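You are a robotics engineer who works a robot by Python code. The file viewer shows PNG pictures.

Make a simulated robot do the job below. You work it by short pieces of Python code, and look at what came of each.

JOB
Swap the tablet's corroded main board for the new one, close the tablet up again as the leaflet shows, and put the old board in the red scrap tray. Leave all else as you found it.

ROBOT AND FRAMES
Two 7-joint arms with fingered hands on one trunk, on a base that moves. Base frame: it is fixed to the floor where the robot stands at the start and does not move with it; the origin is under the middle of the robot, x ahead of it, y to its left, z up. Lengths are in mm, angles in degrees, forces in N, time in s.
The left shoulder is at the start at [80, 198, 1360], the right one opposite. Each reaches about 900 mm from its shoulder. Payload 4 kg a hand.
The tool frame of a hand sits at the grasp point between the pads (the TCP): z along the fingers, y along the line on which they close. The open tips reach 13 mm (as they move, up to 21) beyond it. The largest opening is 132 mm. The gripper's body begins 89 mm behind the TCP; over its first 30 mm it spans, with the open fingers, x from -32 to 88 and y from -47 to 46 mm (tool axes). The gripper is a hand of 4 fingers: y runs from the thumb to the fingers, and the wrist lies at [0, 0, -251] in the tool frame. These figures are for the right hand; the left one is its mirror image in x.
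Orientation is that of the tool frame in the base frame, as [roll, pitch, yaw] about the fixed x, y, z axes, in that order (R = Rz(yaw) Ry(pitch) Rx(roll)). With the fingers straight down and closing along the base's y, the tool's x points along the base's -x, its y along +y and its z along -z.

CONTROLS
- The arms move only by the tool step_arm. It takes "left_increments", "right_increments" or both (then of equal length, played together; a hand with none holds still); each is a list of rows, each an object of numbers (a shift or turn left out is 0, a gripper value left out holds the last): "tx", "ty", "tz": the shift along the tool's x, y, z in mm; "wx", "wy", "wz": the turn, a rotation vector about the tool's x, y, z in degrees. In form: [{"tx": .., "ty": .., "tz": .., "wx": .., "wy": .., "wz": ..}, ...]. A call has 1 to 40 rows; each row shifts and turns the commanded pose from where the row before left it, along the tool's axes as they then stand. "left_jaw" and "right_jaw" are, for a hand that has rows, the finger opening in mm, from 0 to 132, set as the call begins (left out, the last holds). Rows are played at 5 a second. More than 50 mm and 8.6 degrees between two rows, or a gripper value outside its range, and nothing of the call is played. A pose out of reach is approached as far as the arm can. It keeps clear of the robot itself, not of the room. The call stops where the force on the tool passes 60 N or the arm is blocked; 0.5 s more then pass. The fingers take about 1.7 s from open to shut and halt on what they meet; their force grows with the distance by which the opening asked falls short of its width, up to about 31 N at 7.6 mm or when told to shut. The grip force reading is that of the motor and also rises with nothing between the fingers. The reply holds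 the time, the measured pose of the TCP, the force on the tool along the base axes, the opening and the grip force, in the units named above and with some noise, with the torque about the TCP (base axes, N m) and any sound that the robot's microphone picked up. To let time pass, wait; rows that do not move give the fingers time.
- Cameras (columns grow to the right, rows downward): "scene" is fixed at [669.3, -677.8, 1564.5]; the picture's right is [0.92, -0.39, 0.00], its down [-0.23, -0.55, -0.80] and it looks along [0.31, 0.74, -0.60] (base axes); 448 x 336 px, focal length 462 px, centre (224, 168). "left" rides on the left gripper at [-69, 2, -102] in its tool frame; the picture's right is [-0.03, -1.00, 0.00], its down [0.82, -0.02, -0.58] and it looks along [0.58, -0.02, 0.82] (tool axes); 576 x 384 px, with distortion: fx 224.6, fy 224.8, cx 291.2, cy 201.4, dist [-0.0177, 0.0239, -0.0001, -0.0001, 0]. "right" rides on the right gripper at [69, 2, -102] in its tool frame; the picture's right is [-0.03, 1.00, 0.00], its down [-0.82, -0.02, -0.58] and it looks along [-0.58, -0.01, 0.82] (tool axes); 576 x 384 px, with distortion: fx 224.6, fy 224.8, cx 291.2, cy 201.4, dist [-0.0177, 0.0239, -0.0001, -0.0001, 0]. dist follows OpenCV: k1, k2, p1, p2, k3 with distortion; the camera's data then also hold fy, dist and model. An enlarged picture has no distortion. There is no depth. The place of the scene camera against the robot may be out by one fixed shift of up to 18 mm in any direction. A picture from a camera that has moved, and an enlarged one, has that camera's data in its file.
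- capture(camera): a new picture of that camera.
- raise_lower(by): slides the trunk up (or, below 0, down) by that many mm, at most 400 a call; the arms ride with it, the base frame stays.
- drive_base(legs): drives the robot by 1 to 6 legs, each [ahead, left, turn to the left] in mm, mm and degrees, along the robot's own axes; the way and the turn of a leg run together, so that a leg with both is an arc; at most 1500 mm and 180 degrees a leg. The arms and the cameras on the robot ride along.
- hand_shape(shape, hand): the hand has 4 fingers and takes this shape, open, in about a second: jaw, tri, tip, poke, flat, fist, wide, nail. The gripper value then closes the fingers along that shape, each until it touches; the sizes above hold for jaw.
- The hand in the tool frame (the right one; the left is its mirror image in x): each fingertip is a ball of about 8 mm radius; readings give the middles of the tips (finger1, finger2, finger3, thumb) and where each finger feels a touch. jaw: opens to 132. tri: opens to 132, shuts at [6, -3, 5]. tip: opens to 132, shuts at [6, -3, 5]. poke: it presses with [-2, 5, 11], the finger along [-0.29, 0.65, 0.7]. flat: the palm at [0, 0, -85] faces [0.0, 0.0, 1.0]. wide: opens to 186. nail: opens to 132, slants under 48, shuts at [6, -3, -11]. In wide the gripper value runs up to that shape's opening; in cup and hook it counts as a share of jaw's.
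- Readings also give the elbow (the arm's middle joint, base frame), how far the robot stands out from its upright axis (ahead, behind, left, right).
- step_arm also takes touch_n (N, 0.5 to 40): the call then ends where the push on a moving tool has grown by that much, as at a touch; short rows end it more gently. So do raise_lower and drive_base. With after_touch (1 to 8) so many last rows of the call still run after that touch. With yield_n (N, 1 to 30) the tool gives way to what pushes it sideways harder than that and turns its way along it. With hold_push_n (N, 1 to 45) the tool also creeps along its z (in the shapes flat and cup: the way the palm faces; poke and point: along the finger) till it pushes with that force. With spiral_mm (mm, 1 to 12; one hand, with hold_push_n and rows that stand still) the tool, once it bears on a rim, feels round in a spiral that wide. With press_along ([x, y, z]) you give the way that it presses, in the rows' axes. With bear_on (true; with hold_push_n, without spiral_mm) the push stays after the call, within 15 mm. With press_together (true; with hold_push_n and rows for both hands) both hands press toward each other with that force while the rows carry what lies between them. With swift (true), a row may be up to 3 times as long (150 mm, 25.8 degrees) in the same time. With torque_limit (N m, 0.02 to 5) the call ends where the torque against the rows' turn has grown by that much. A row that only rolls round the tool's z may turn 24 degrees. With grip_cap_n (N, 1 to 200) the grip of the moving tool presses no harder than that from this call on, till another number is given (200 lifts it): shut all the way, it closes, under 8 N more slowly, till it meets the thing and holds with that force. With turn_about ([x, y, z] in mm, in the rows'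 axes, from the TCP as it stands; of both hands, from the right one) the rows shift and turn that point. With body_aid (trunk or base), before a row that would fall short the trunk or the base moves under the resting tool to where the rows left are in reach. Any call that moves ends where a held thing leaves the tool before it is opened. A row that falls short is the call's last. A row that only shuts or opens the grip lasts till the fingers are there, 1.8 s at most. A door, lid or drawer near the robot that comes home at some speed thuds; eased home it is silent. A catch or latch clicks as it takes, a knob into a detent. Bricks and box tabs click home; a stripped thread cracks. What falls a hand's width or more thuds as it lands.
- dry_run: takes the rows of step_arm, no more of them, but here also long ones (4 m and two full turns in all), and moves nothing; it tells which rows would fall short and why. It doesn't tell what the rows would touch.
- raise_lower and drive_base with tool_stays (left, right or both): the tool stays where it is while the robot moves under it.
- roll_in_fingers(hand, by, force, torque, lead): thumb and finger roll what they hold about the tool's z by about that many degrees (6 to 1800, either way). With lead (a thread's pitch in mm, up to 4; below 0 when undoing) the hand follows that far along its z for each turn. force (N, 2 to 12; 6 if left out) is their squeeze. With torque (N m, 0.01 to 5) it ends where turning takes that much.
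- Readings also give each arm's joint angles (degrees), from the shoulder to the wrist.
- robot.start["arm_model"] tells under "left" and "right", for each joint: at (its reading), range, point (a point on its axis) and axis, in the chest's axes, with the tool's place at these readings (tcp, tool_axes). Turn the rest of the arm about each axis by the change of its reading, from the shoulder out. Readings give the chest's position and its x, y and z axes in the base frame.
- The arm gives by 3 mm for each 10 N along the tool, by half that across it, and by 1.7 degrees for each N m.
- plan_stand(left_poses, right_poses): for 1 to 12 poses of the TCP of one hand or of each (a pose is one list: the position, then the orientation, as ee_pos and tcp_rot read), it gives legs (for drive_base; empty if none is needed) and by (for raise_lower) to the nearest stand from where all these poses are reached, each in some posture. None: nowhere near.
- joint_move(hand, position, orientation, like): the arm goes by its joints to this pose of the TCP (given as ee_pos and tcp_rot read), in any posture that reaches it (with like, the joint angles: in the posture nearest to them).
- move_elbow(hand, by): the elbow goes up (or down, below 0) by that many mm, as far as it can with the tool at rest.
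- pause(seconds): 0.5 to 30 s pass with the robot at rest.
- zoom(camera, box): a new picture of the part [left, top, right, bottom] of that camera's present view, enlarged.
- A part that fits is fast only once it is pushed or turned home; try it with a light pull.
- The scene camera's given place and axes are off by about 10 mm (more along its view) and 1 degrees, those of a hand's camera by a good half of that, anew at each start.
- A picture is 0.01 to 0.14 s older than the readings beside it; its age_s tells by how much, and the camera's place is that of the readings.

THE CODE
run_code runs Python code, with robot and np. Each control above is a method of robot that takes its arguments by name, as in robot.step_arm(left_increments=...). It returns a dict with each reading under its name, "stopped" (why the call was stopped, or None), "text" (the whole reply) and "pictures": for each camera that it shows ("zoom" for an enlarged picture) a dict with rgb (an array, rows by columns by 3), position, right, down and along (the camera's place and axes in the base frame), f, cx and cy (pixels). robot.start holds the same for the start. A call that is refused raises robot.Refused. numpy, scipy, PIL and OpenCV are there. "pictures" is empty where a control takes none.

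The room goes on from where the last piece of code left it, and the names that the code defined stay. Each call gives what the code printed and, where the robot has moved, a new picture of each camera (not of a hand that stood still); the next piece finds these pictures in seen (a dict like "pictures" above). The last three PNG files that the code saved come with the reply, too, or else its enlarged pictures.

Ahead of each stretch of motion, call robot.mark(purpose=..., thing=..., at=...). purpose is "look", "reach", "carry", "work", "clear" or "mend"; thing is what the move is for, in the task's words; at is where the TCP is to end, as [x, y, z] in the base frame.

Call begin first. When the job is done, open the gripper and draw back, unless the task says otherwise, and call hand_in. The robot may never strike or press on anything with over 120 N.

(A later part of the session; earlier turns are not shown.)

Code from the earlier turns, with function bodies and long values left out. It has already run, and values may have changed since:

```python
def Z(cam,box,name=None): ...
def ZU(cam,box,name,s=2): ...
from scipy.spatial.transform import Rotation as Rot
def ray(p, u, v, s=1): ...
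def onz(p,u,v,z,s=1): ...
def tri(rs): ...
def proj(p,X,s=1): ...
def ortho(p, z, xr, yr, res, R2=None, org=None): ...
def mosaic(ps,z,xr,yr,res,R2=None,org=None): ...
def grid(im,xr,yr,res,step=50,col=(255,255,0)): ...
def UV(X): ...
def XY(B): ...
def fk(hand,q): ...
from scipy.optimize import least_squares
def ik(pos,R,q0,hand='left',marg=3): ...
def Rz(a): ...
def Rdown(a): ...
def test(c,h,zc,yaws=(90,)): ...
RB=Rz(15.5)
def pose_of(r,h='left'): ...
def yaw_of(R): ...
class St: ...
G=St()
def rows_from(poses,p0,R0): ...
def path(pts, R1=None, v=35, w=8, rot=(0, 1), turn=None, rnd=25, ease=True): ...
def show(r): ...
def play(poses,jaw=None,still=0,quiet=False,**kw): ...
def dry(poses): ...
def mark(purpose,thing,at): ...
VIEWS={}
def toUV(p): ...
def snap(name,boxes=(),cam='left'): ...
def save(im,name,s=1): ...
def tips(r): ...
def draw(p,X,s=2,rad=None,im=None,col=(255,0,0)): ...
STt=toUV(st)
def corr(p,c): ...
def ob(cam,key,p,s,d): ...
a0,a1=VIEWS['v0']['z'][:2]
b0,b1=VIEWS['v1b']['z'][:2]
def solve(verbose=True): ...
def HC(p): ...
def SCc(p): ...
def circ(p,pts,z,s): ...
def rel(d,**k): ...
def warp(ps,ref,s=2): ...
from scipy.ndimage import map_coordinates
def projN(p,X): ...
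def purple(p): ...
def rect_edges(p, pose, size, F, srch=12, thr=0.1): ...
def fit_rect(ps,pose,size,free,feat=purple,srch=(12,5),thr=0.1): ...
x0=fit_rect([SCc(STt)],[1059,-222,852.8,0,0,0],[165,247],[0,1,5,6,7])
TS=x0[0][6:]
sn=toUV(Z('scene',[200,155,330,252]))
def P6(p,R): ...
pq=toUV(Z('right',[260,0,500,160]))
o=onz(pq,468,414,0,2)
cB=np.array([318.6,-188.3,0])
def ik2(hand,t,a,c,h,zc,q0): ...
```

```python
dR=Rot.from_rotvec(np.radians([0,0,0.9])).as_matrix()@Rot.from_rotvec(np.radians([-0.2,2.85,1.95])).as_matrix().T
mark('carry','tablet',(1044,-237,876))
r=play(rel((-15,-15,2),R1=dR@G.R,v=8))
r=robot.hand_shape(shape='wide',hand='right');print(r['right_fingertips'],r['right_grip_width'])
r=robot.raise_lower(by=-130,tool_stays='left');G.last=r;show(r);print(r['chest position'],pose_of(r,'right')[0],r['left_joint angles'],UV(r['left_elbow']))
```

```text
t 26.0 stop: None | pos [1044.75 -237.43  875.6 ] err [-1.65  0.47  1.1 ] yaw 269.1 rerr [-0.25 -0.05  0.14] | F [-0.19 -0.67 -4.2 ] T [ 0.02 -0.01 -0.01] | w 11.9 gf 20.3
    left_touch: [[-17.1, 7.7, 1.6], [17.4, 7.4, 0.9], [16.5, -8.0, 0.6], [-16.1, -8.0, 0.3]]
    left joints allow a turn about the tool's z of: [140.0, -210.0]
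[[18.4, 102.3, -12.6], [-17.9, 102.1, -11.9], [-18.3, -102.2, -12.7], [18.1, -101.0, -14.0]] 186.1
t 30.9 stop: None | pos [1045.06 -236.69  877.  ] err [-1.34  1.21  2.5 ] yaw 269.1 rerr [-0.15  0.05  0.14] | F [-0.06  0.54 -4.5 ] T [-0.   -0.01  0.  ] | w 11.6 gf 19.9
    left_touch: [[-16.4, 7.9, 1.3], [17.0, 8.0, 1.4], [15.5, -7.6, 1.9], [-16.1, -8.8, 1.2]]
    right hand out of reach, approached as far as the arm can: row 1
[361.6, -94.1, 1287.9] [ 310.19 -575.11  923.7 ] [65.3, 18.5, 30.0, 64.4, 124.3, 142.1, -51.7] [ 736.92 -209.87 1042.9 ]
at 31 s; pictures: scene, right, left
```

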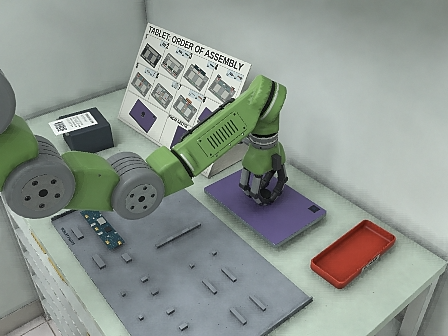

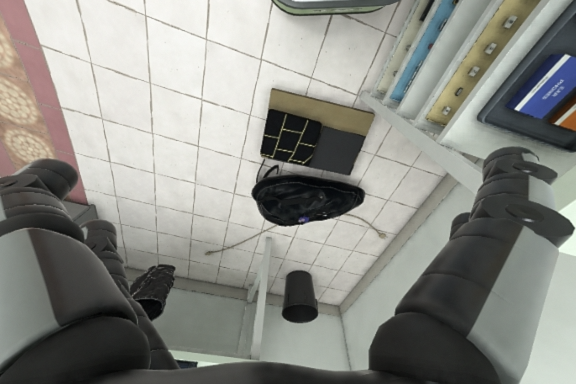

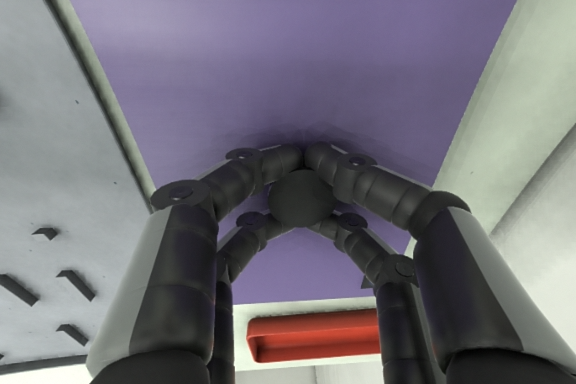

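```python
print(r['text'])
ZU('right',[0,110,180,290],'a.png')
```

```text
time_s: 30.9
left_ee_pos: [1070.3, 51.2, 877.0]
left_tcp_rot: [-177.2, 0.1, -75.4]
left_ft_force: [-0.2, 0.5, -4.5]
left_ft_torque: [0.0, -0.01, 0.0]
left_grip_width: 11.6
left_grip_force: 19.9
left_shape: jaw
left_fingertips: [[-18.1, 8.0, 2.1], [18.3, 8.6, 2.1], [18.2, -8.9, 3.0], [-20.1, -8.3, 2.5]]
left_touch: [[-16.4, 7.9, 1.3], [17.0, 8.0, 1.4], [15.5, -7.6, 1.9], [-16.1, -8.8, 1.2]]
left_joint angles: [65.3, 18.5, 30.0, 64.4, 124.3, 142.1, -51.7]
left_elbow: [766.2, -5.3, 1042.9]
right_ee_pos: [452.6, -471.3, 923.7]
right_tcp_rot: [-179.9, -0.1, 125.4]
right_ft_force: [-0.2, -0.5, 0.7]
right_ft_torque: [0.02, -0.01, -0.02]
right_grip_width: 186.1
right_grip_force: 0.1
right_shape: wide
right_fingertips: [[17.8, 101.8, -12.3], [-17.6, 101.9, -12.4], [-18.6, -102.9, -13.1], [18.1, -101.0, -14.0]]
right_joint angles: [-10.9, -49.8, 85.6, 82.1, 106.4, 163.3, 27.3]
right_elbow: [240.8, -274.1, 1067.2]
right hand out of reach, approached as far as the arm can: row 1
trunk travel left (down, up): [-697.0, 143.0]
robot x, y, heading: [357.1, -96.4, -54.5]
stands out: [422.0, 275.0, 724.0, 282.0]
chest position: [361.6, -94.1, 1287.9]
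chest axes: [[0.5793, -0.8151, -0.0014], [0.8151, 0.5793, -0.0021], [0.0025, 0.0001, 1.0]]
at 31 s; pictures: a.png
```

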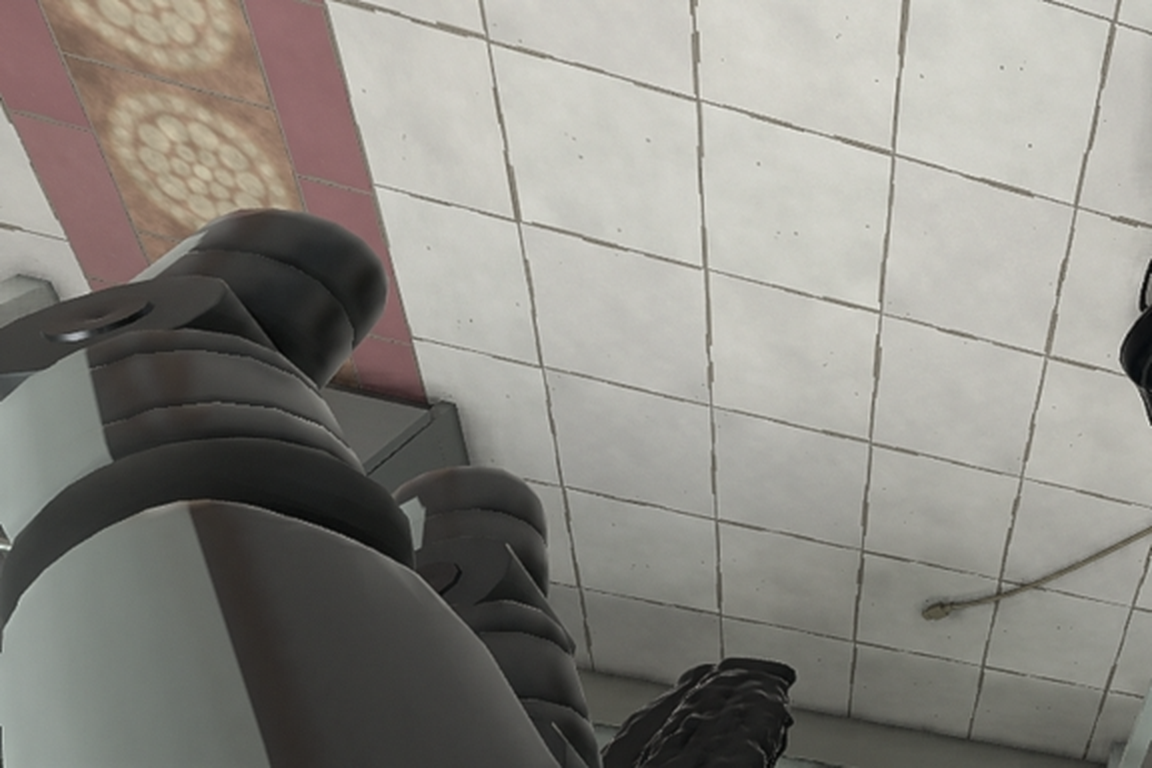

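```python
def base_of(r):
    x,y,h=r['robot x, y, heading'];return UV([x,y]),h-15.5
def leg(c0,h0,c1,h1):
    t=h1-h0;a=np.radians(t)/2
    d=Rz(-h0-t/2)[:2,:2]@(np.array(c1,float)-np.array(c0,float))/(np.sin(a)/a if abs(a)>1e-6 else 1)
    return [float(d[0]),float(d[1]),float(t)]
c,h=base_of(G.last)
mark('reach','tablet frame (stand for both hands)',(1044,-237,876))
r=robot.drive_base(legs=[leg(c,h,(319,-240),-25),leg((319,-240),-25,(360,-270),0)],tool_stays='left');G.last=r;show(r)
print(base_of(r),r['chest position'],pose_of(r,'right')[0],yaw_of(pose_of(r,'right')[1]),r['left_joint angles'],r['right_joint angles'])
```

```text
t 42.3 stop: stopped in leg 2: the robot was blocked (the scanner: something stands in the base's way); the commanded pose is now the measured one | pos [1044.97 -236.25  878.  ] err [-1.43  1.65  3.5 ] yaw 269.3 rerr [-0.45 -0.05  0.34] | F [-0.45  1.37 -5.4 ] T [0.02 0.   0.02] | w 11.7 gf 19.9
    left_touch: [[-16.0, 7.1, 1.9], [16.3, 8.3, 1.2], [16.6, -8.4, 1.4], [-16.1, -7.9, 1.6]]
    stops so far: 1
    stopped in leg 2: the robot was blocked (the scanner: something stands in the base's way); the commanded pose is now the measured one
(array([ 345.58, -260.01]), -10.1) [403.8, -157.1, 1288.2] [ 674.28 -463.03  923.6 ] 169.70000000000002 [-5.0, 47.8, 9.4, 42.5, 139.1, 119.2, -26.0] [-11.1, -50.1, 85.6, 82.5, 106.3, 163.4, 27.4]
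at 42 s; pictures: scene, right
```

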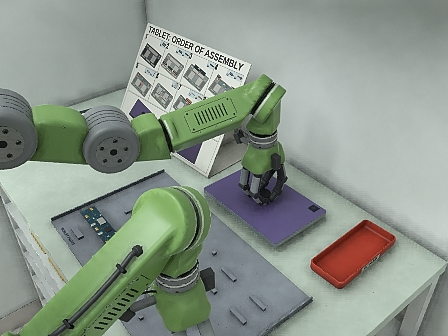

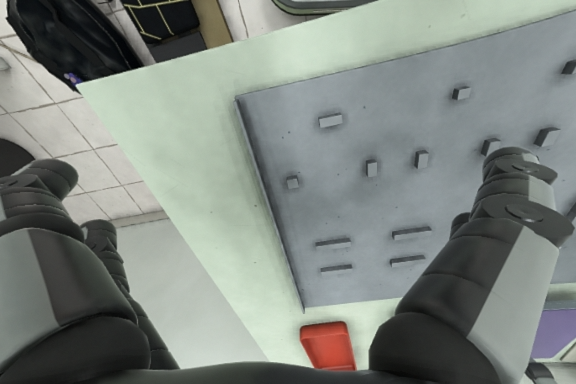

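```python
c,h=base_of(G.last)
r=robot.drive_base(legs=[leg(c,h,(347,-268),0),leg((347,-268),0,(359,-268),0)],tool_stays='left');G.last=r;show(r)
print(base_of(r),r['chest position'],pose_of(r,'right')[0],yaw_of(pose_of(r,'right')[1]),r['left_joint angles'],r['right_joint angles'])
G.p=pose_of(r)[0];G.R=pose_of(r)[1]
v=snap('A0')
sn=toUV(Z('scene',[195,155,330,256]))
print(fit_rect([HC(v['full'])],[1044,-237,865,0,0,1],TS,[0,1,2,3,4,5],srch=(15,8,4)))
print(fit_rect([SCc(sn)],[1044,-237,865,0,0,1],TS,[0,1,2,3,4,5],srch=(15,8,4)))
```

```text
t 45.9 stop: stopped in leg 2: the robot was blocked (the scanner: something stands in the base's way); the commanded pose is now the measured one | pos [1045.62 -237.26  876.1 ] err [-0.78  0.64  1.6 ] yaw 269.4 rerr [-0.54  0.25  0.44] | F [-0.46 -0.91 -4.1 ] T [-0.01 -0.04  0.  ] | w 11.6 gf 20.2
    left_touch: [[-16.2, 7.0, 2.2], [17.0, 8.3, 0.1], [16.8, -7.5, 1.8], [-15.8, -7.9, 0.5]]
    stops so far: 2
    stopped in leg 2: the robot was blocked (the scanner: something stands in the base's way); the commanded pose is now the measured one
(array([ 344.16, -264.39]), -0.40000000000000036) [406.7, -164.2, 1287.5] [ 704.62 -410.53  923.  ] 179.70000000000002 [-15.1, 71.8, -8.3, 21.4, 149.4, 98.6, -15.3] [-11.1, -50.1, 85.6, 82.5, 106.3, 163.4, 27.4]
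(array([1045.36, -238.25,  865.79,   -0.13,    0.63,    1.5 ,  163.03,  246.63]), 67, 0.05060889251332202)
(array([1043.49, -239.83,  867.91,   -0.77,    1.02,    1.68,  163.03,  246.63]), 137, 0.05892615509529379)
at 46 s; pictures: scene, right, 129_zoom.png
```

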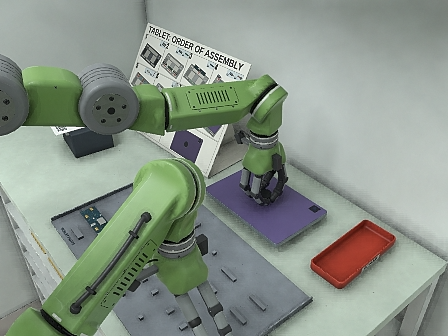

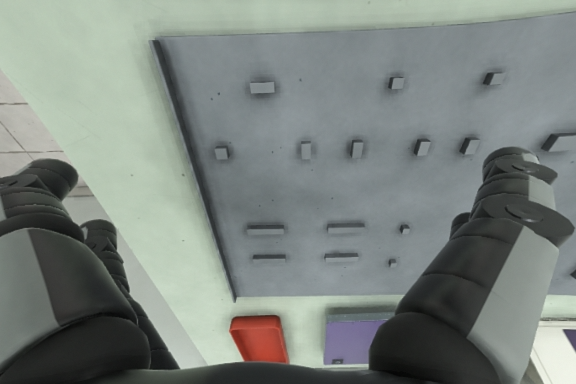

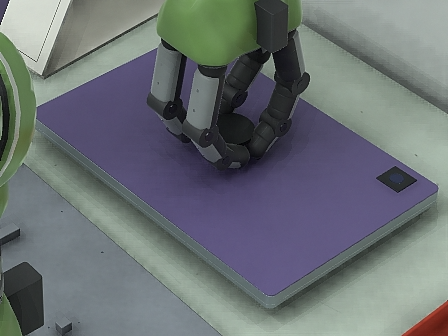

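```python
GL=G; GR=St(); GR.p,GR.R=pose_of(G.last,'right')
def rpath(*a,**k):
    global G
    G=GR
    try: return path(*a,**k)
    finally: G=GL
def rshow(r):
    p,R=pose_of(r,'right');e=Rot.from_matrix(R@GR.R.T).as_rotvec(degrees=True)
    print('RIGHT pos',p,'err',p-GR.p,'yaw %.1f'%yaw_of(R),'rerr',e,'| F',RB.T@np.array(r['right_ft_force']),'T',RB.T@np.array(r['right_ft_torque']),'| w',r['right_grip_width'],'gf',r['right_grip_force'],{k:r[k] for k in r if k.startswith('right_') and k not in robot.start})
def both(lp,rp,ljaw=None,rjaw=None,still=0,dryrun=False,**kw):
    n=max(len(lp or []),len(rp or []))+still
    a={}
    if lp is not None:
        lp=list(lp);lp+=[lp[-1] if lp else (G.p,G.R)]*(n-len(lp));a['left_increments']=rows_from(lp,G.p,G.R)
    if rp is not None:
        rp=list(rp);rp+=[rp[-1] if rp else (GR.p,GR.R)]*(n-len(rp));a['right_increments']=rows_from(rp,GR.p,GR.R)
    if dryrun: print(n,robot.dry_run(**a)['text']);return
    if ljaw is not None:a['left_jaw']=float(ljaw)
    if rjaw is not None:a['right_jaw']=float(rjaw)
    r=robot.step_arm(**a,**kw);G.last=r;G.log.append(r)
    odd=r['stopped'] or 'hold_push_n' in kw or 'yield_n' in kw
    if lp is not None:
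        if odd: G.p=pose_of(r)[0]
        else: G.p,G.R=lp[-1][0].copy(),lp[-1][1].copy()
    if rp is not None:
        if odd: GR.p=pose_of(r,'right')[0]
        else: GR.p,GR.R=rp[-1][0].copy(),rp[-1][1].copy()
    show(r);rshow(r);return r
for end in [(1025,-350,900),(1025,-335,900),(1035,-335,900)]:
    rp=rpath([(880,-420,920),end],Rdown(271),turn=91.3,rnd=150,rot=(0,0.8),w=8.4)
    both(None,rp,dryrun=True)
```

```text
18 every row is in reach
right fingertips at the last pose, as now bent (base frame): [[988.0, -109.0, 914.0], [978.0, -75.0, 914.0], [1173.0, -17.0, 914.0], [1183.0, -52.0, 915.0]]
18 every row is in reach
right fingertips at the last pose, as now bent (base frame): [[984.0, -95.0, 914.0], [974.0, -61.0, 914.0], [1169.0, -3.0, 914.0], [1179.0, -38.0, 915.0]]
18 every row is in reach
right fingertips at the last pose, as now bent (base frame): [[994.0, -92.0, 914.0], [984.0, -58.0, 914.0], [1179.0, 0.0, 914.0], [1188.0, -35.0, 915.0]]
at 46 s; pictures: scene
```

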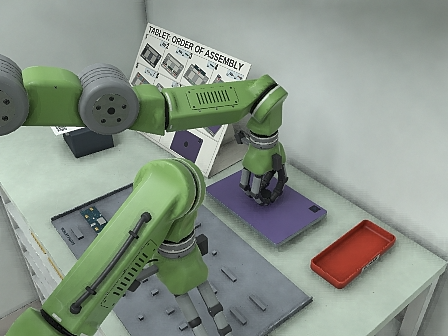

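```python
rp=rpath([(880,-420,920),(1025,-348,900)],Rdown(271),turn=91.3,rnd=150,rot=(0,0.8),w=8.4)
dR=Rot.from_rotvec(np.radians([0.7,-1.05,-0.65])).as_matrix()
lp=rel((-1,0,-7),R1=dR@G.R,v=1)
robot.mark(purpose='reach',thing='tablet frame',at=XY((1025,-348,900)).tolist())
r=both(lp,rp,rjaw=180)
r=robot.raise_lower(by=-110,tool_stays='both');G.last=r;show(r);rshow(r);print(r['chest position'],r['left_joint angles'],r['right_joint angles'],r['right_fingertips'])
ZU('scene',[215,120,365,260],'a.png')
```

```text
t 50.7 stop: None | pos [1044.19 -237.17  871.  ] err [-0.43  0.09  1.9 ] yaw 268.9 rerr [-0.02 -0.06  0.15] | F [-0.43  0.33 -5.3 ] T [ 0.02 -0.01  0.02] | w 11.2 gf 20.0
    left_touch: [[-15.7, 7.1, 2.3], [17.5, 6.7, 1.2], [17.0, -7.3, 1.5], [-16.4, -8.3, 1.2]]
    left joints allow a turn about the tool's z of: [160.0, -190.0]
    right joints allow a turn about the tool's z of: [200.0, -150.0]
    stops so far: 2
RIGHT pos [1024.07 -347.92  901.1 ] err [-0.93  0.08  1.1 ] yaw 271.0 rerr [-0.1 -0.1  0. ] | F [-0.44 -0.09  0.3 ] T [ 0.01  0.03 -0.05] | w 177.3 gf 0.1 {}
t 56.8 stop: None | pos [1043.11 -238.85  872.7 ] err [-1.52 -1.59  3.6 ] yaw 268.9 rerr [-0.02 -0.06  0.15] | F [ 0.16  0.58 -5.2 ] T [-0.03  0.02  0.02] | w 11.2 gf 19.8
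    left_touch: [[-16.1, 6.3, 2.2], [16.9, 6.2, 1.4], [17.1, -7.8, 2.2], [-15.5, -8.2, 0.7]]
    right hand out of reach, approached as far as the arm can: row 1
    stops so far: 2
RIGHT pos [1024.64 -349.22  902.  ] err [-0.36 -1.22  2.  ] yaw 271.0 rerr [-0.1 -0.   0. ] | F [-0.25  0.59 -0.1 ] T [-0.    0.02 -0.03] | w 177.3 gf 0.1 {}
[406.5, -164.3, 1213.8] [-15.6, 63.1, -0.3, 39.8, 136.2, 122.6, -27.9] [-11.3, 51.6, 33.9, 15.6, 135.6, 125.8, -34.4] [[17.9, 96.9, -9.4], [-18.3, 97.4, -8.9], [-17.8, -97.3, -9.3], [18.3, -97.5, -12.1]]
at 57 s; pictures: scene, right, left, a.png
```

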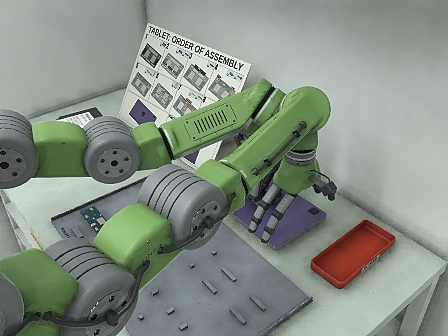

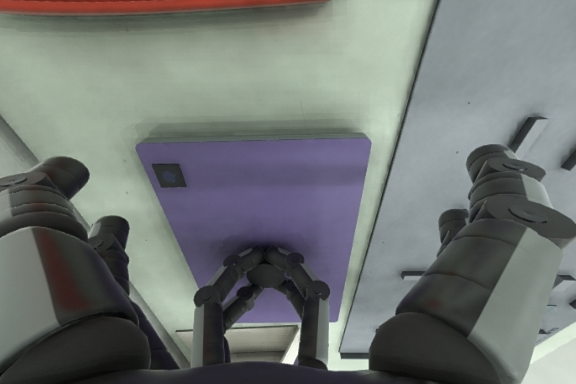

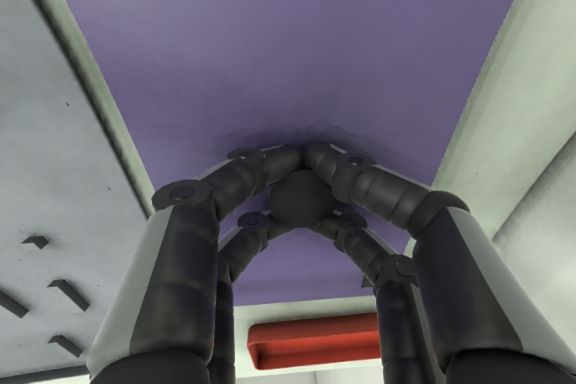

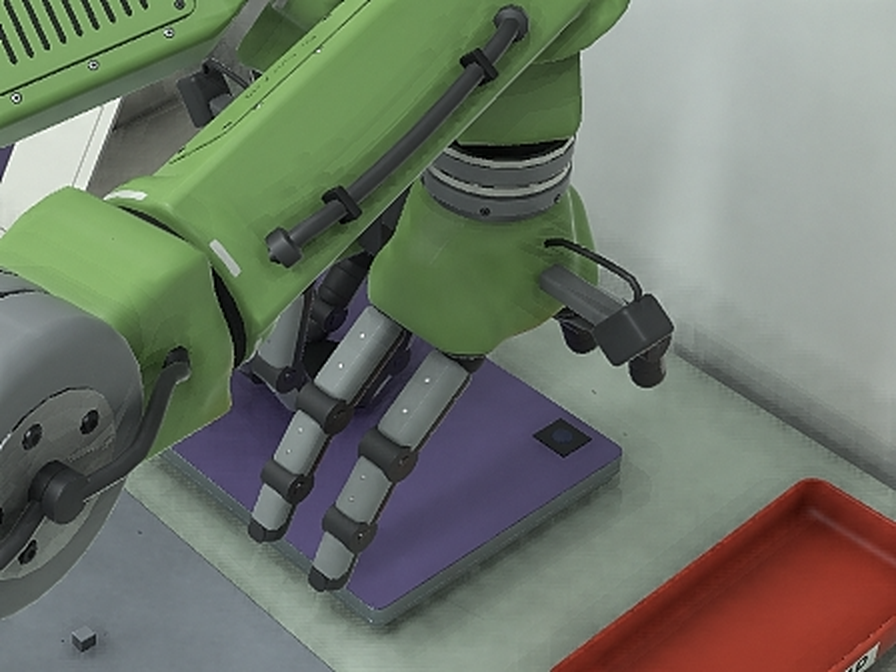

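```python
G.p=pose_of(G.last)[0];GR.p=pose_of(G.last,'right')[0]
mark('carry','tablet',(1043,-239,863))
r=play(rel((0,0,-12),v=2,ease=False),touch_n=4)
r=robot.pause(seconds=0.6);G.last=r;show(r)
v=snap('A1')
tb=fit_rect([HC(v['full'])],[G.p[0],G.p[1]-1,853,0,0,1],TS,[0,1,2,3,4,5],srch=(15,8,4));print(tb)
sn=toUV(Z('scene',[240,190,330,258]));save(sn,'a.png',2)
print(fit_rect([SCc(sn)],[G.p[0],G.p[1]-1,852.8,0,0,1],TS,[0,1,5],srch=(15,8,4)))
vr=snap('A1r',cam='right')
print(fit_rect([vr['full']],[G.p[0],G.p[1]-1,852.8,0,0,1],TS,[0,1,2,3,4,5],srch=(15,8,4)))
for end in [(1043,-334,846),(1043,-338,846)]:
    both(None,rpath([(end[0],end[1],890),end],v=12),dryrun=True)
```

```text
t 58.8 stop: stopped in row 6 (left hand): the force on the tool changed by as much as was asked; the commanded pose now lies on the row's line, as far along as the tool got | pos [1043.88 -237.92  863.  ] err [0. 0. 0.] yaw 268.9 rerr [-0.02 -0.16  0.15] | F [-0.85 -1.94 -4.5 ] T [-0.02 -0.06  0.01] | w 11.2 gf 20.7
    left_touch: [[-16.2, 7.1, 2.0], [16.5, 7.3, 1.3], [16.9, -7.7, 2.4], [-15.9, -8.0, 0.2]]
    left joints allow a turn about the tool's z of: [150.0, -190.0]
    stops so far: 2
    stopped in row 6 (left hand): the force on the tool changed by as much as was asked; the commanded pose now lies on the row's line, as far along as the tool got
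t 59.4 stop: None | pos [1043.98 -237.95  863.1 ] err [ 0.1  -0.03  0.1 ] yaw 268.9 rerr [-0.02 -0.16  0.15] | F [ 0.34  0.84 -5.1 ] T [-0.02 -0.03 -0.03] | w 11.2 gf 20.5
    left_mean force: [-0.26, -0.09, -4.2]
    left_touch: [[-16.3, 7.5, 1.7], [16.9, 6.4, 0.8], [16.9, -7.7, 2.0], [-15.6, -7.9, 0.3]]
    stops so far: 2
(array([1045.36, -239.81,  850.94,    0.39,   -0.16,    1.06,  163.03,  246.63]), 68, 0.05115180020858834)
(array([1043.89, -238.98,  852.8 ,    0.  ,    0.  ,    1.14,  163.03,  246.63]), 68, 0.06697432726551517)
(array([1051.16, -240.51,  848.09,   -0.18,    0.16,    1.01,  163.03,  246.63]), 135, 0.11821249903764061)
8 right hand would fall short: row 4, 5, 6, 7 (row 4: the arm would meet the other arm; short by 6.0 mm and 0.0 degrees; another posture of the arm reaches the last pose; with body_aid the robot looks for a place from which the rows are in reach)
right fingertips at the last pose, as now bent (base frame): [[1007.0, -87.0, 855.0], [997.0, -53.0, 855.0], [1183.0, 3.0, 856.0], [1194.0, -32.0, 859.0]]
8 every row is in reach
right fingertips at the last pose, as now bent (base frame): [[1008.0, -91.0, 855.0], [998.0, -57.0, 855.0], [1184.0, -1.0, 856.0], [1195.0, -36.0, 859.0]]
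at 59 s; pictures: scene, left, a.png
```

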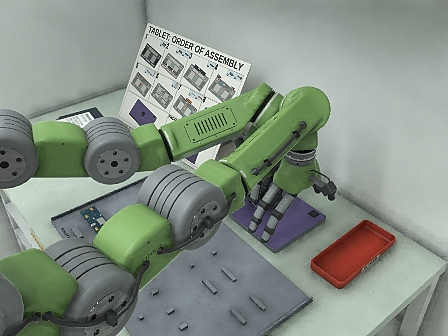

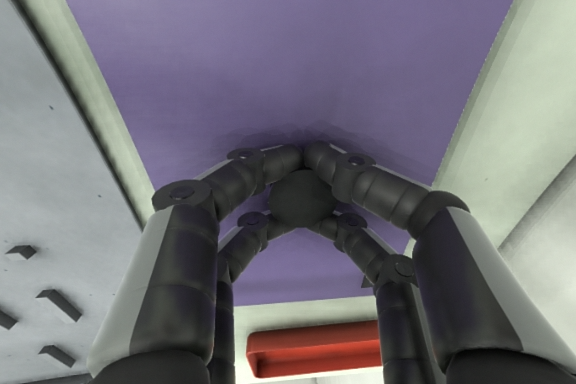

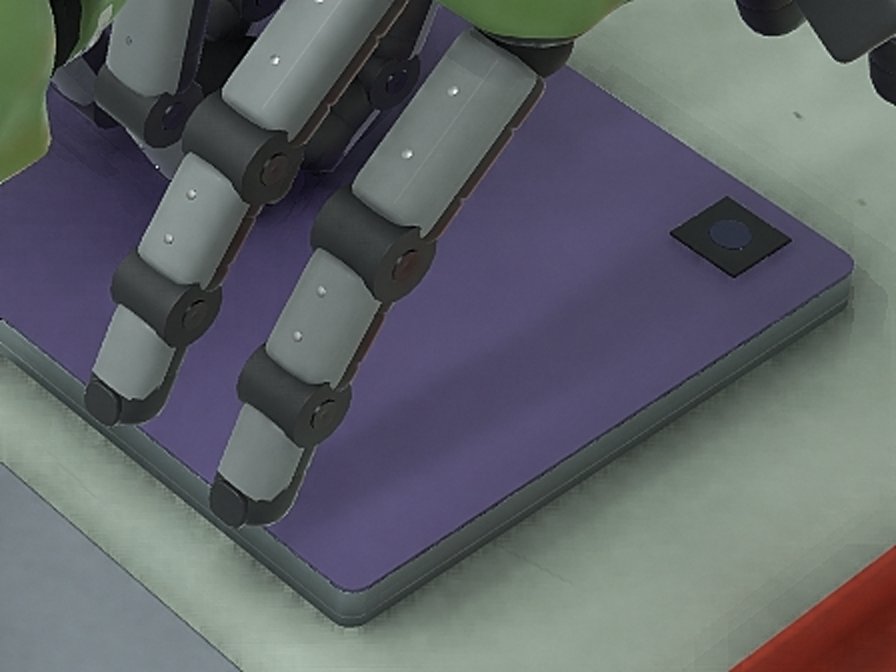

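```python
robot.mark(purpose='reach',thing='tablet frame',at=XY((1046,-338,844)).tolist())
rp=rpath([(1046,-338,885),(1046,-338,862)],v=14,rnd=12)
both(None,rp+[(np.array([1046,-338,842.]),GR.R)],dryrun=True)
r=both(None,rp,rjaw=175)
print(r['right_fingertips'],r['chest position'],r['right_joint angles'])
vr=snap('A2r',[(0,100,192,280),(384,100,576,280)],cam='right')
sn=toUV(Z('scene',[240,190,330,258]));save(sn,'a.png',2)
```

```text
6 right hand would fall short: row 4 (row 4: the arm would meet the other arm; short by 11.0 mm and 0.0 degrees; another posture of the arm reaches the last pose; with body_aid the robot looks for a place from which the rows are in reach)
right fingertips at the last pose, as now bent (base frame): [[1011.0, -90.0, 851.0], [1000.0, -56.0, 851.0], [1186.0, -1.0, 852.0], [1198.0, -35.0, 855.0]]
t 60.9 stop: None | pos [1043.91 -237.82  863.2 ] err [0.03 0.1  0.2 ] yaw 268.9 rerr [-0.02 -0.16  0.15] | F [ 0.63  0.03 -4.7 ] T [ 0.01 -0.04  0.  ] | w 11.2 gf 19.7
    left_touch: [[-16.1, 6.8, 2.1], [17.4, 7.2, 1.0], [18.1, -7.0, 1.4], [-15.6, -6.4, 1.0]]
    right joints allow a turn about the tool's z of: [200.0, -150.0]
    stops so far: 2
RIGHT pos [1047.36 -336.53  862.5 ] err [1.36 1.47 0.5 ] yaw 271.0 rerr [-0.1 -0.   0. ] | F [0.2  0.36 0.6 ] T [0.05 0.02 0.02] | w 175.1 gf 0.2 {}
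[[17.5, 96.5, -9.2], [-18.3, 96.6, -9.1], [-18.6, -96.0, -8.8], [17.9, -94.7, -9.7]] [407.4, -162.3, 1212.7] [-11.9, 67.7, 7.3, 17.0, 143.3, 112.2, -26.1]
at 61 s; pictures: scene, right, a.png
```

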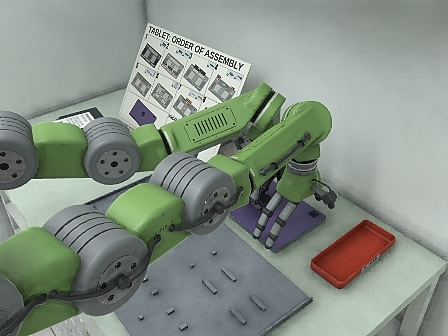

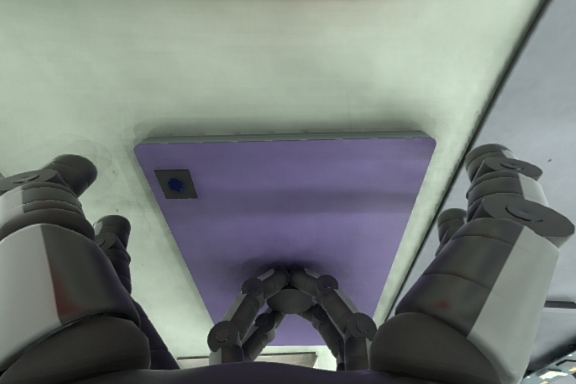

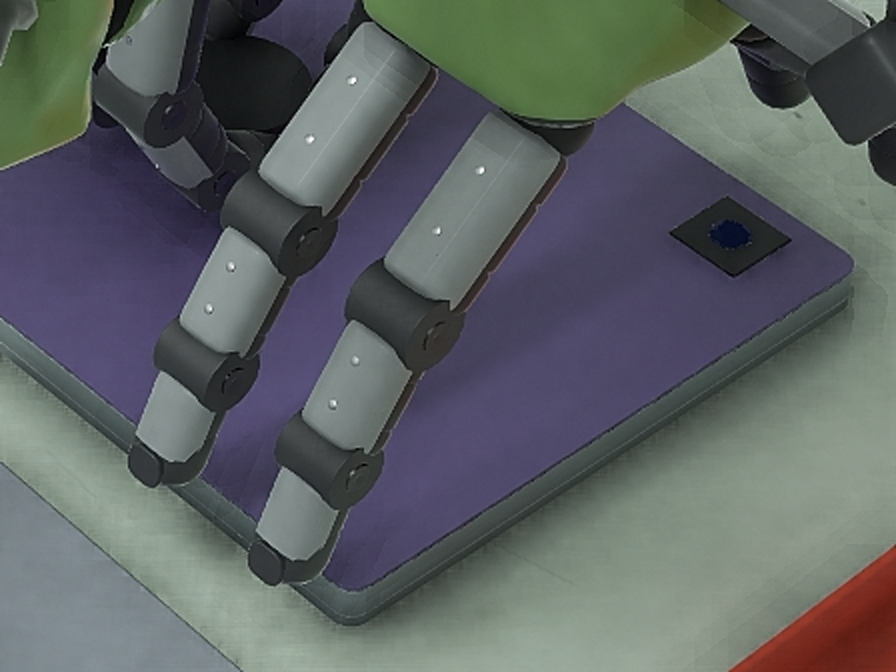

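```python
def rrel(d,**k): return rpath([GR.p+np.array(d,float)],**k)
rp=rpath([GR.p+[-1.5,0,-6],GR.p+[-1.5,0,-25]],v=2.5,ease=False,rnd=2)
r=both(None,rp,touch_n=3)
print(r['right_fingertips'],r['chest position'],r['right_joint angles'])
sn=toUV(Z('scene',[240,200,310,258]));save(sn,'a.png',2)
```

```text
t 63.6 stop: None | pos [1044.01 -237.85  863.2 ] err [0.12 0.07 0.2 ] yaw 268.9 rerr [-0.02 -0.16  0.15] | F [-0.49 -1.01 -4.6 ] T [-0.02 -0.07 -0.01] | w 11.2 gf 20.0
    left_touch: [[-16.6, 7.1, 2.4], [16.6, 7.3, 0.8], [16.6, -8.0, 2.0], [-16.3, -7.2, 1.3]]
    right joints allow a turn about the tool's z of: [190.0, -150.0]
    stops so far: 2
RIGHT pos [1046.26 -336.75  838.3 ] err [1.76 1.25 1.3 ] yaw 271.0 rerr [-0.1 -0.   0. ] | F [-0.31  0.4   2.  ] T [ 0.    0.05 -0.01] | w 175.5 gf 0.1 {'right_touch': [[17.6, 95.9, -1.3], [-17.8, 96.2, -0.7], [-18.0, -96.2, -2.0], None]}
[[17.5, 96.5, -9.2], [-18.3, 96.6, -9.1], [-18.6, -96.0, -8.8], [17.9, -94.7, -9.7]] [407.4, -162.3, 1212.7] [-11.9, 68.5, 2.9, 18.0, 145.3, 108.2, -24.1]
at 64 s; pictures: scene, right, a.png
```

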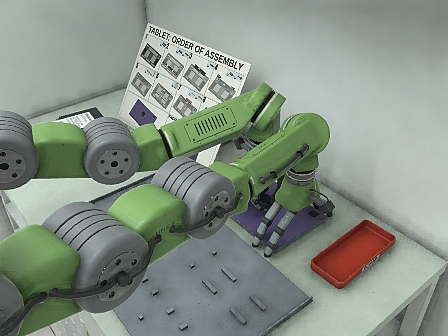

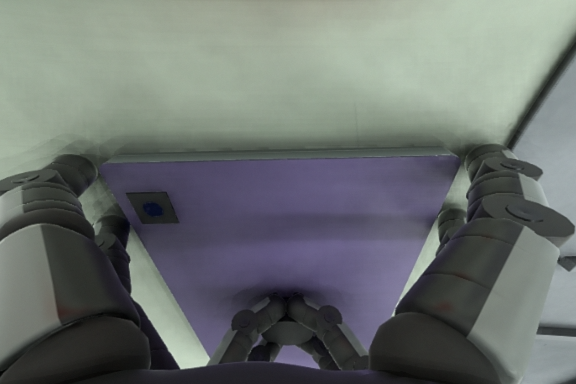

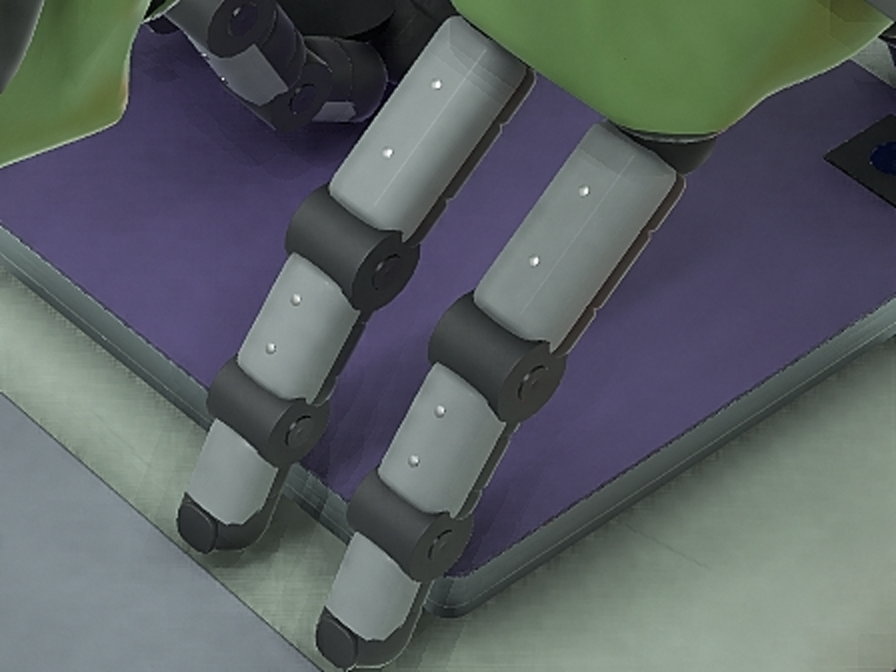

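```python
robot.mark(purpose='work',thing='tablet frame (hold it down)',at=XY((1046,-337,842)).tolist())
r=both(None,rrel((-0.5,0,3.3)),rjaw=150,still=5)
print(r['right_fingertips'])
sn=toUV(Z('scene',[240,200,310,258]));save(sn,'a.png',2)
vr=snap('A3r',[(20,120,170,250),(410,120,560,250)],cam='right');save(np.hstack([vr['z'][0]['rgb'],vr['z'][1]['rgb']]),'b.png')
```

```text
t 65.2 stop: None | pos [1043.87 -237.6   862.9 ] err [-0.02  0.32 -0.1 ] yaw 269.0 rerr [ 0.18 -0.26  0.25] | F [ 1.79  0.85 -6.6 ] T [-0.01 -0.12  0.04] | w 11.1 gf 19.9
    left_mean force: [1.04, 0.29, -5.99]
    left_touch: [[-16.8, 6.8, 2.1], [16.9, 7.2, -0.4], [16.9, -8.4, 2.2], [-15.9, -6.3, 0.9]]
    right joints allow a turn about the tool's z of: [190.0, -150.0]
    stops so far: 2
RIGHT pos [1045.82 -336.83  845.9 ] err [1.82 1.17 5.6 ] yaw 271.1 rerr [ 0.  -0.2  0.1] | F [-2.24 -0.21  9.6 ] T [-0.    0.03  0.08] | w 153.8 gf 22.8 {'right_mean force': [-1.44, -0.75, 6.91], 'right_touch': [[17.7, 80.9, -5.6], [-17.8, 81.4, -6.0], [-17.7, -80.9, -6.0], [17.2, -81.5, -6.3]]}
[[18.3, 87.2, -2.9], [-17.9, 87.4, -3.1], [-17.8, -86.2, -3.3], [18.5, -85.7, -2.3]]
at 65 s; pictures: scene, right, a.png, b.png
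```

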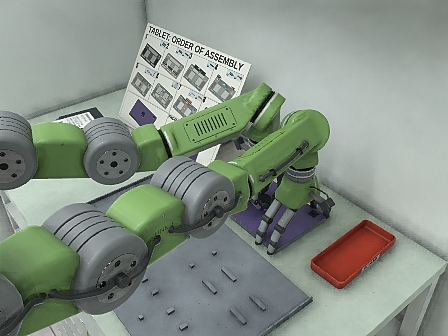

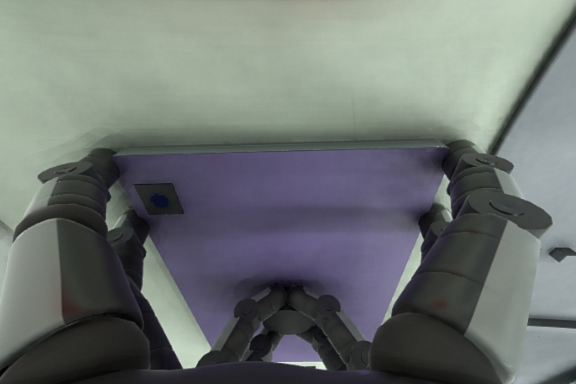

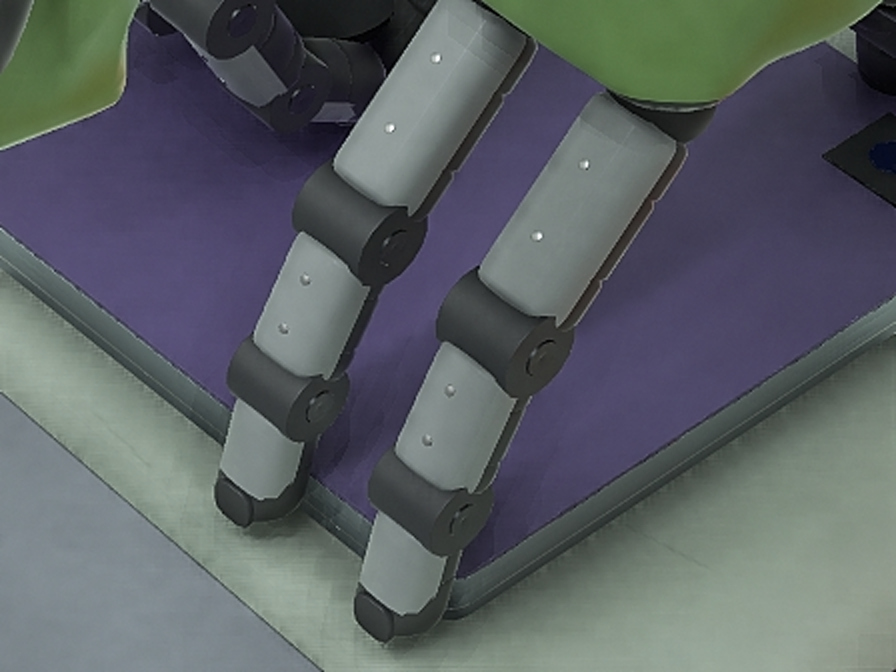

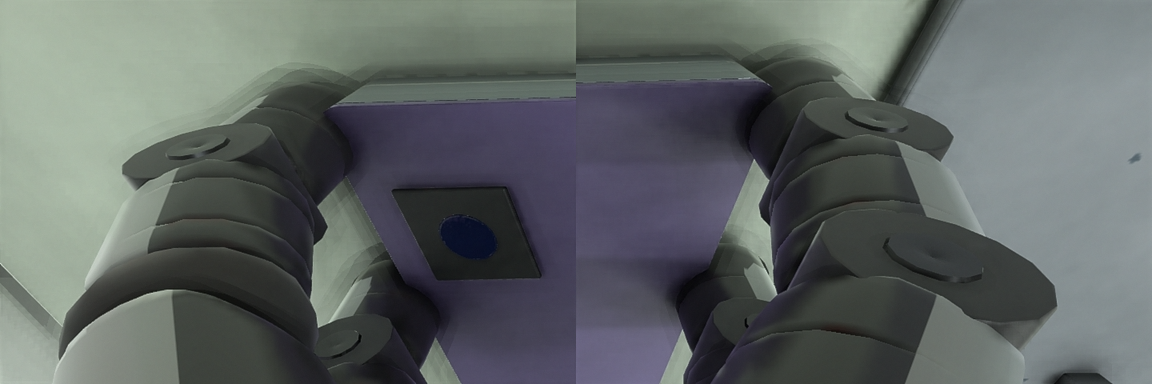

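```python
mark('work','tablet cover',(1044,-238,869))
r=play(rel((0,0,5),v=1,ease=False),still=3,touch_n=14);rshow(r)
sn=toUV(Z('scene',[225,190,330,258]));save(sn,'a.png',2)
```

```text
t 67.2 stop: None | pos [1042.51 -237.64  866.2 ] err [-1.38  0.28 -1.8 ] yaw 269.0 rerr [ 0.78 -0.18  0.25] | F [  3.75  -0.31 -11.1 ] T [ 0.4  -0.1   0.08] | w 11.0 gf 19.8
    left_mean force: [3.56, 0.07, -11.09]
    left_touch: [[-16.3, 6.7, 1.9], [16.0, 8.2, -1.0], [15.9, -7.7, 0.7], [-16.1, -8.3, 3.5]]
    left joints allow a turn about the tool's z of: [150.0, -200.0]
    stops so far: 2
RIGHT pos [1046.22 -336.53  846.1 ] err [2.22 1.47 5.8 ] yaw 271.2 rerr [ 0.2 -0.2  0.2] | F [-3.72 -0.32 10.7 ] T [0.03 0.02 0.15] | w 155.6 gf 22.7 {'right_mean force': [-3.73, -1.11, 9.83], 'right_touch': [[17.9, 81.7, -5.9], [-17.5, 81.2, -7.0], [-17.4, -79.9, -7.4], [18.0, -80.2, -6.1]]}
at 67 s; pictures: scene, a.png
```

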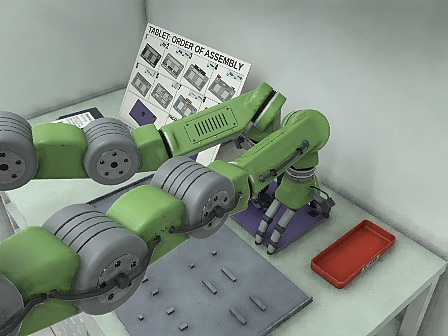

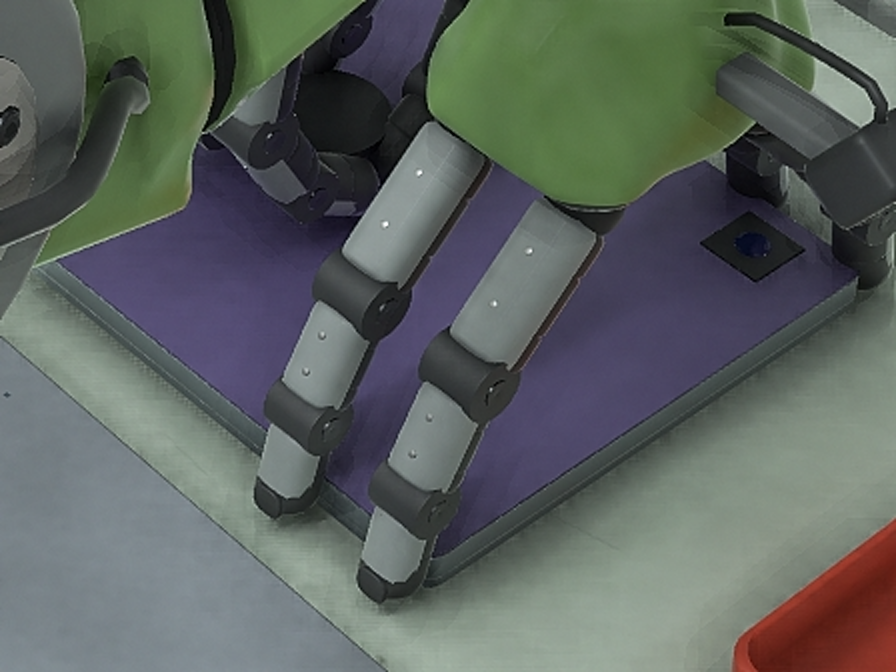

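```python
r=play([],still=3,jaw=0,grip_cap_n=31,quiet=True)
for i in range(3):
    r=both(rel((0,0,1.5),v=1,ease=False),rrel((0,0,-1.0),v=1,ease=False),still=3)
    F=r['left_mean force'][2]
    if F>-6 or r['stopped'] or 'sound' in r['text'] or F<-21: break
sn=toUV(Z('scene',[225,190,330,258]));save(sn,'a.png',2)
```

```text
t 69.0 stop: None | pos [1042.67 -237.79  866.7 ] err [-1.21  0.13 -2.8 ] yaw 268.9 rerr [ 0.87 -0.48  0.14] | F [  4.63  -2.01 -11.7 ] T [ 0.47 -0.28  0.05] | w 10.3 gf 31.3
    left_mean force: [4.58, -0.18, -11.42]
    left_touch: [[-16.7, 6.3, 1.2], [15.2, 6.6, -0.8], [15.8, -7.8, 0.8], [-17.5, -6.4, 1.8]]
    left joints allow a turn about the tool's z of: [150.0, -200.0]
    right joints allow a turn about the tool's z of: [190.0, -150.0]
    stops so far: 2
RIGHT pos [1046.31 -336.56  846.1 ] err [2.31 1.44 6.8 ] yaw 271.5 rerr [0.1 0.  0.5] | F [-4.71  0.99 10.7 ] T [0.04 0.01 0.28] | w 155.7 gf 24.9 {'right_mean force': [-4.74, -0.51, 11.6], 'right_touch': [[17.3, 82.6, -7.5], [-18.1, 82.0, -6.7], [-18.2, -79.9, -6.9], [19.4, -80.4, -6.8]]}
t 70.2 stop: None | pos [1043.43 -237.69  867.4 ] err [-0.46  0.23 -3.6 ] yaw 269.0 rerr [ 1.17 -0.48  0.24] | F [  3.37   0.93 -13.3 ] T [ 0.65 -0.23  0.11] | w 10.2 gf 31.0
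    left_mean force: [3.38, 1.34, -13.56]
    left_touch: [[-18.0, 6.3, 0.8], [16.4, 7.6, -1.7], [16.1, -7.5, 1.0], [-16.8, -7.3, 2.7]]
    left joints allow a turn about the tool's z of: [150.0, -200.0]
    right joints allow a turn about the tool's z of: [190.0, -150.0]
    stops so far: 2
RIGHT pos [1047.24 -335.46  845.1 ] err [3.24 2.54 6.8 ] yaw 271.5 rerr [0.2 0.  0.5] | F [-5.05 -0.26 13.4 ] T [0.06 0.04 0.28] | w 155.7 gf 24.3 {'right_mean force': [-4.79, -1.72, 13.32], 'right_touch': [[18.4, 82.0, -7.6], [-18.1, 82.0, -8.0], [-18.2, -79.6, -6.3], [18.5, -79.4, -5.9]]}
t 71.3 stop: None | pos [1043.21 -237.73  867.4 ] err [-0.67  0.19 -5.1 ] yaw 269.0 rerr [ 1.38 -0.29  0.24] | F [  5.05   0.26 -14.5 ] T [ 0.67 -0.3   0.1 ] | w 10.1 gf 31.1
    left_mean force: [4.84, 0.49, -15.32]
    left_touch: [[-18.0, 6.4, 1.8], [16.6, 7.8, -2.0], [16.3, -7.9, 1.3], [-17.1, -7.0, 3.8]]
    left joints allow a turn about the tool's z of: [150.0, -200.0]
    right joints allow a turn about the tool's z of: [190.0, -150.0]
    stops so far: 2
RIGHT pos [1047.27 -335.37  845.1 ] err [3.27 2.63 7.8 ] yaw 271.5 rerr [0.2 0.  0.5] | F [-5.3 -0.4 15.8] T [0.17 0.05 0.31] | w 155.8 gf 24.4 {'right_mean force': [-5.34, -2.09, 14.64], 'right_touch': [[17.3, 81.4, -6.7], [-17.6, 81.6, -8.4], [-17.7, -79.7, -8.8], [19.3, -80.2, -5.8]]}
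at 71 s; pictures: scene, a.png
```

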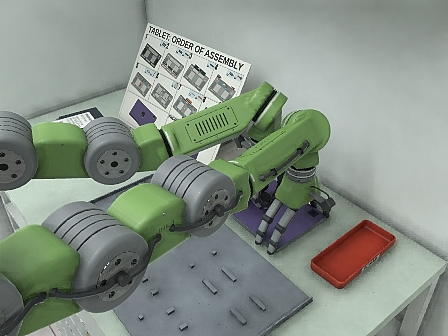

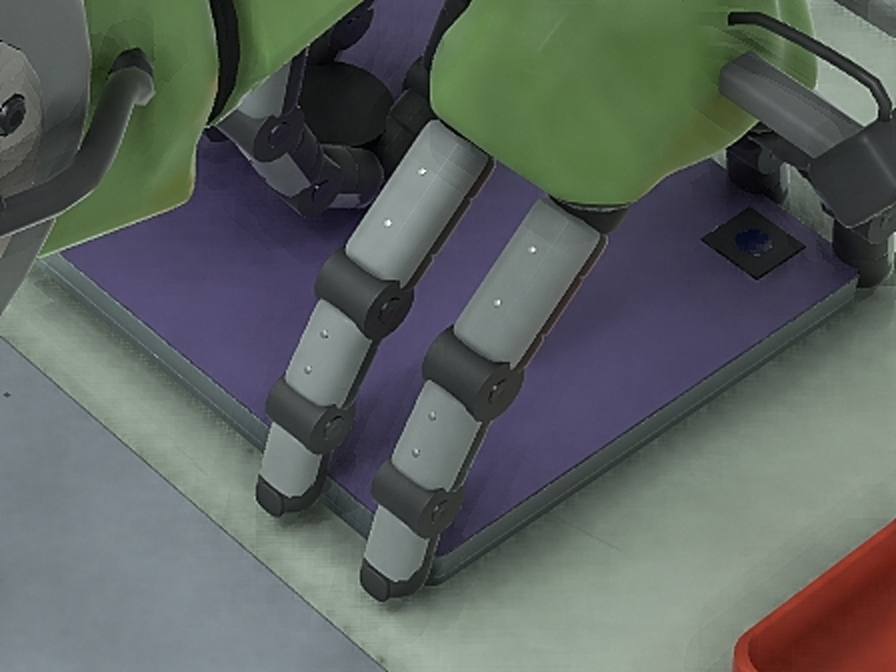

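```python
a=Z('scene',[270,205,326,247]);b=Z('scene',[222,200,270,236])
save(a,'a.png',2);save(b,'b.png',2)
vr=snap('A4r',[(80,120,290,200),(280,120,490,200)],cam='right');save(np.hstack([vr['z'][0]['rgb'],vr['z'][1]['rgb']]),'c.png')
```

```text
at 71 s; pictures: a.png, b.png, c.png
```

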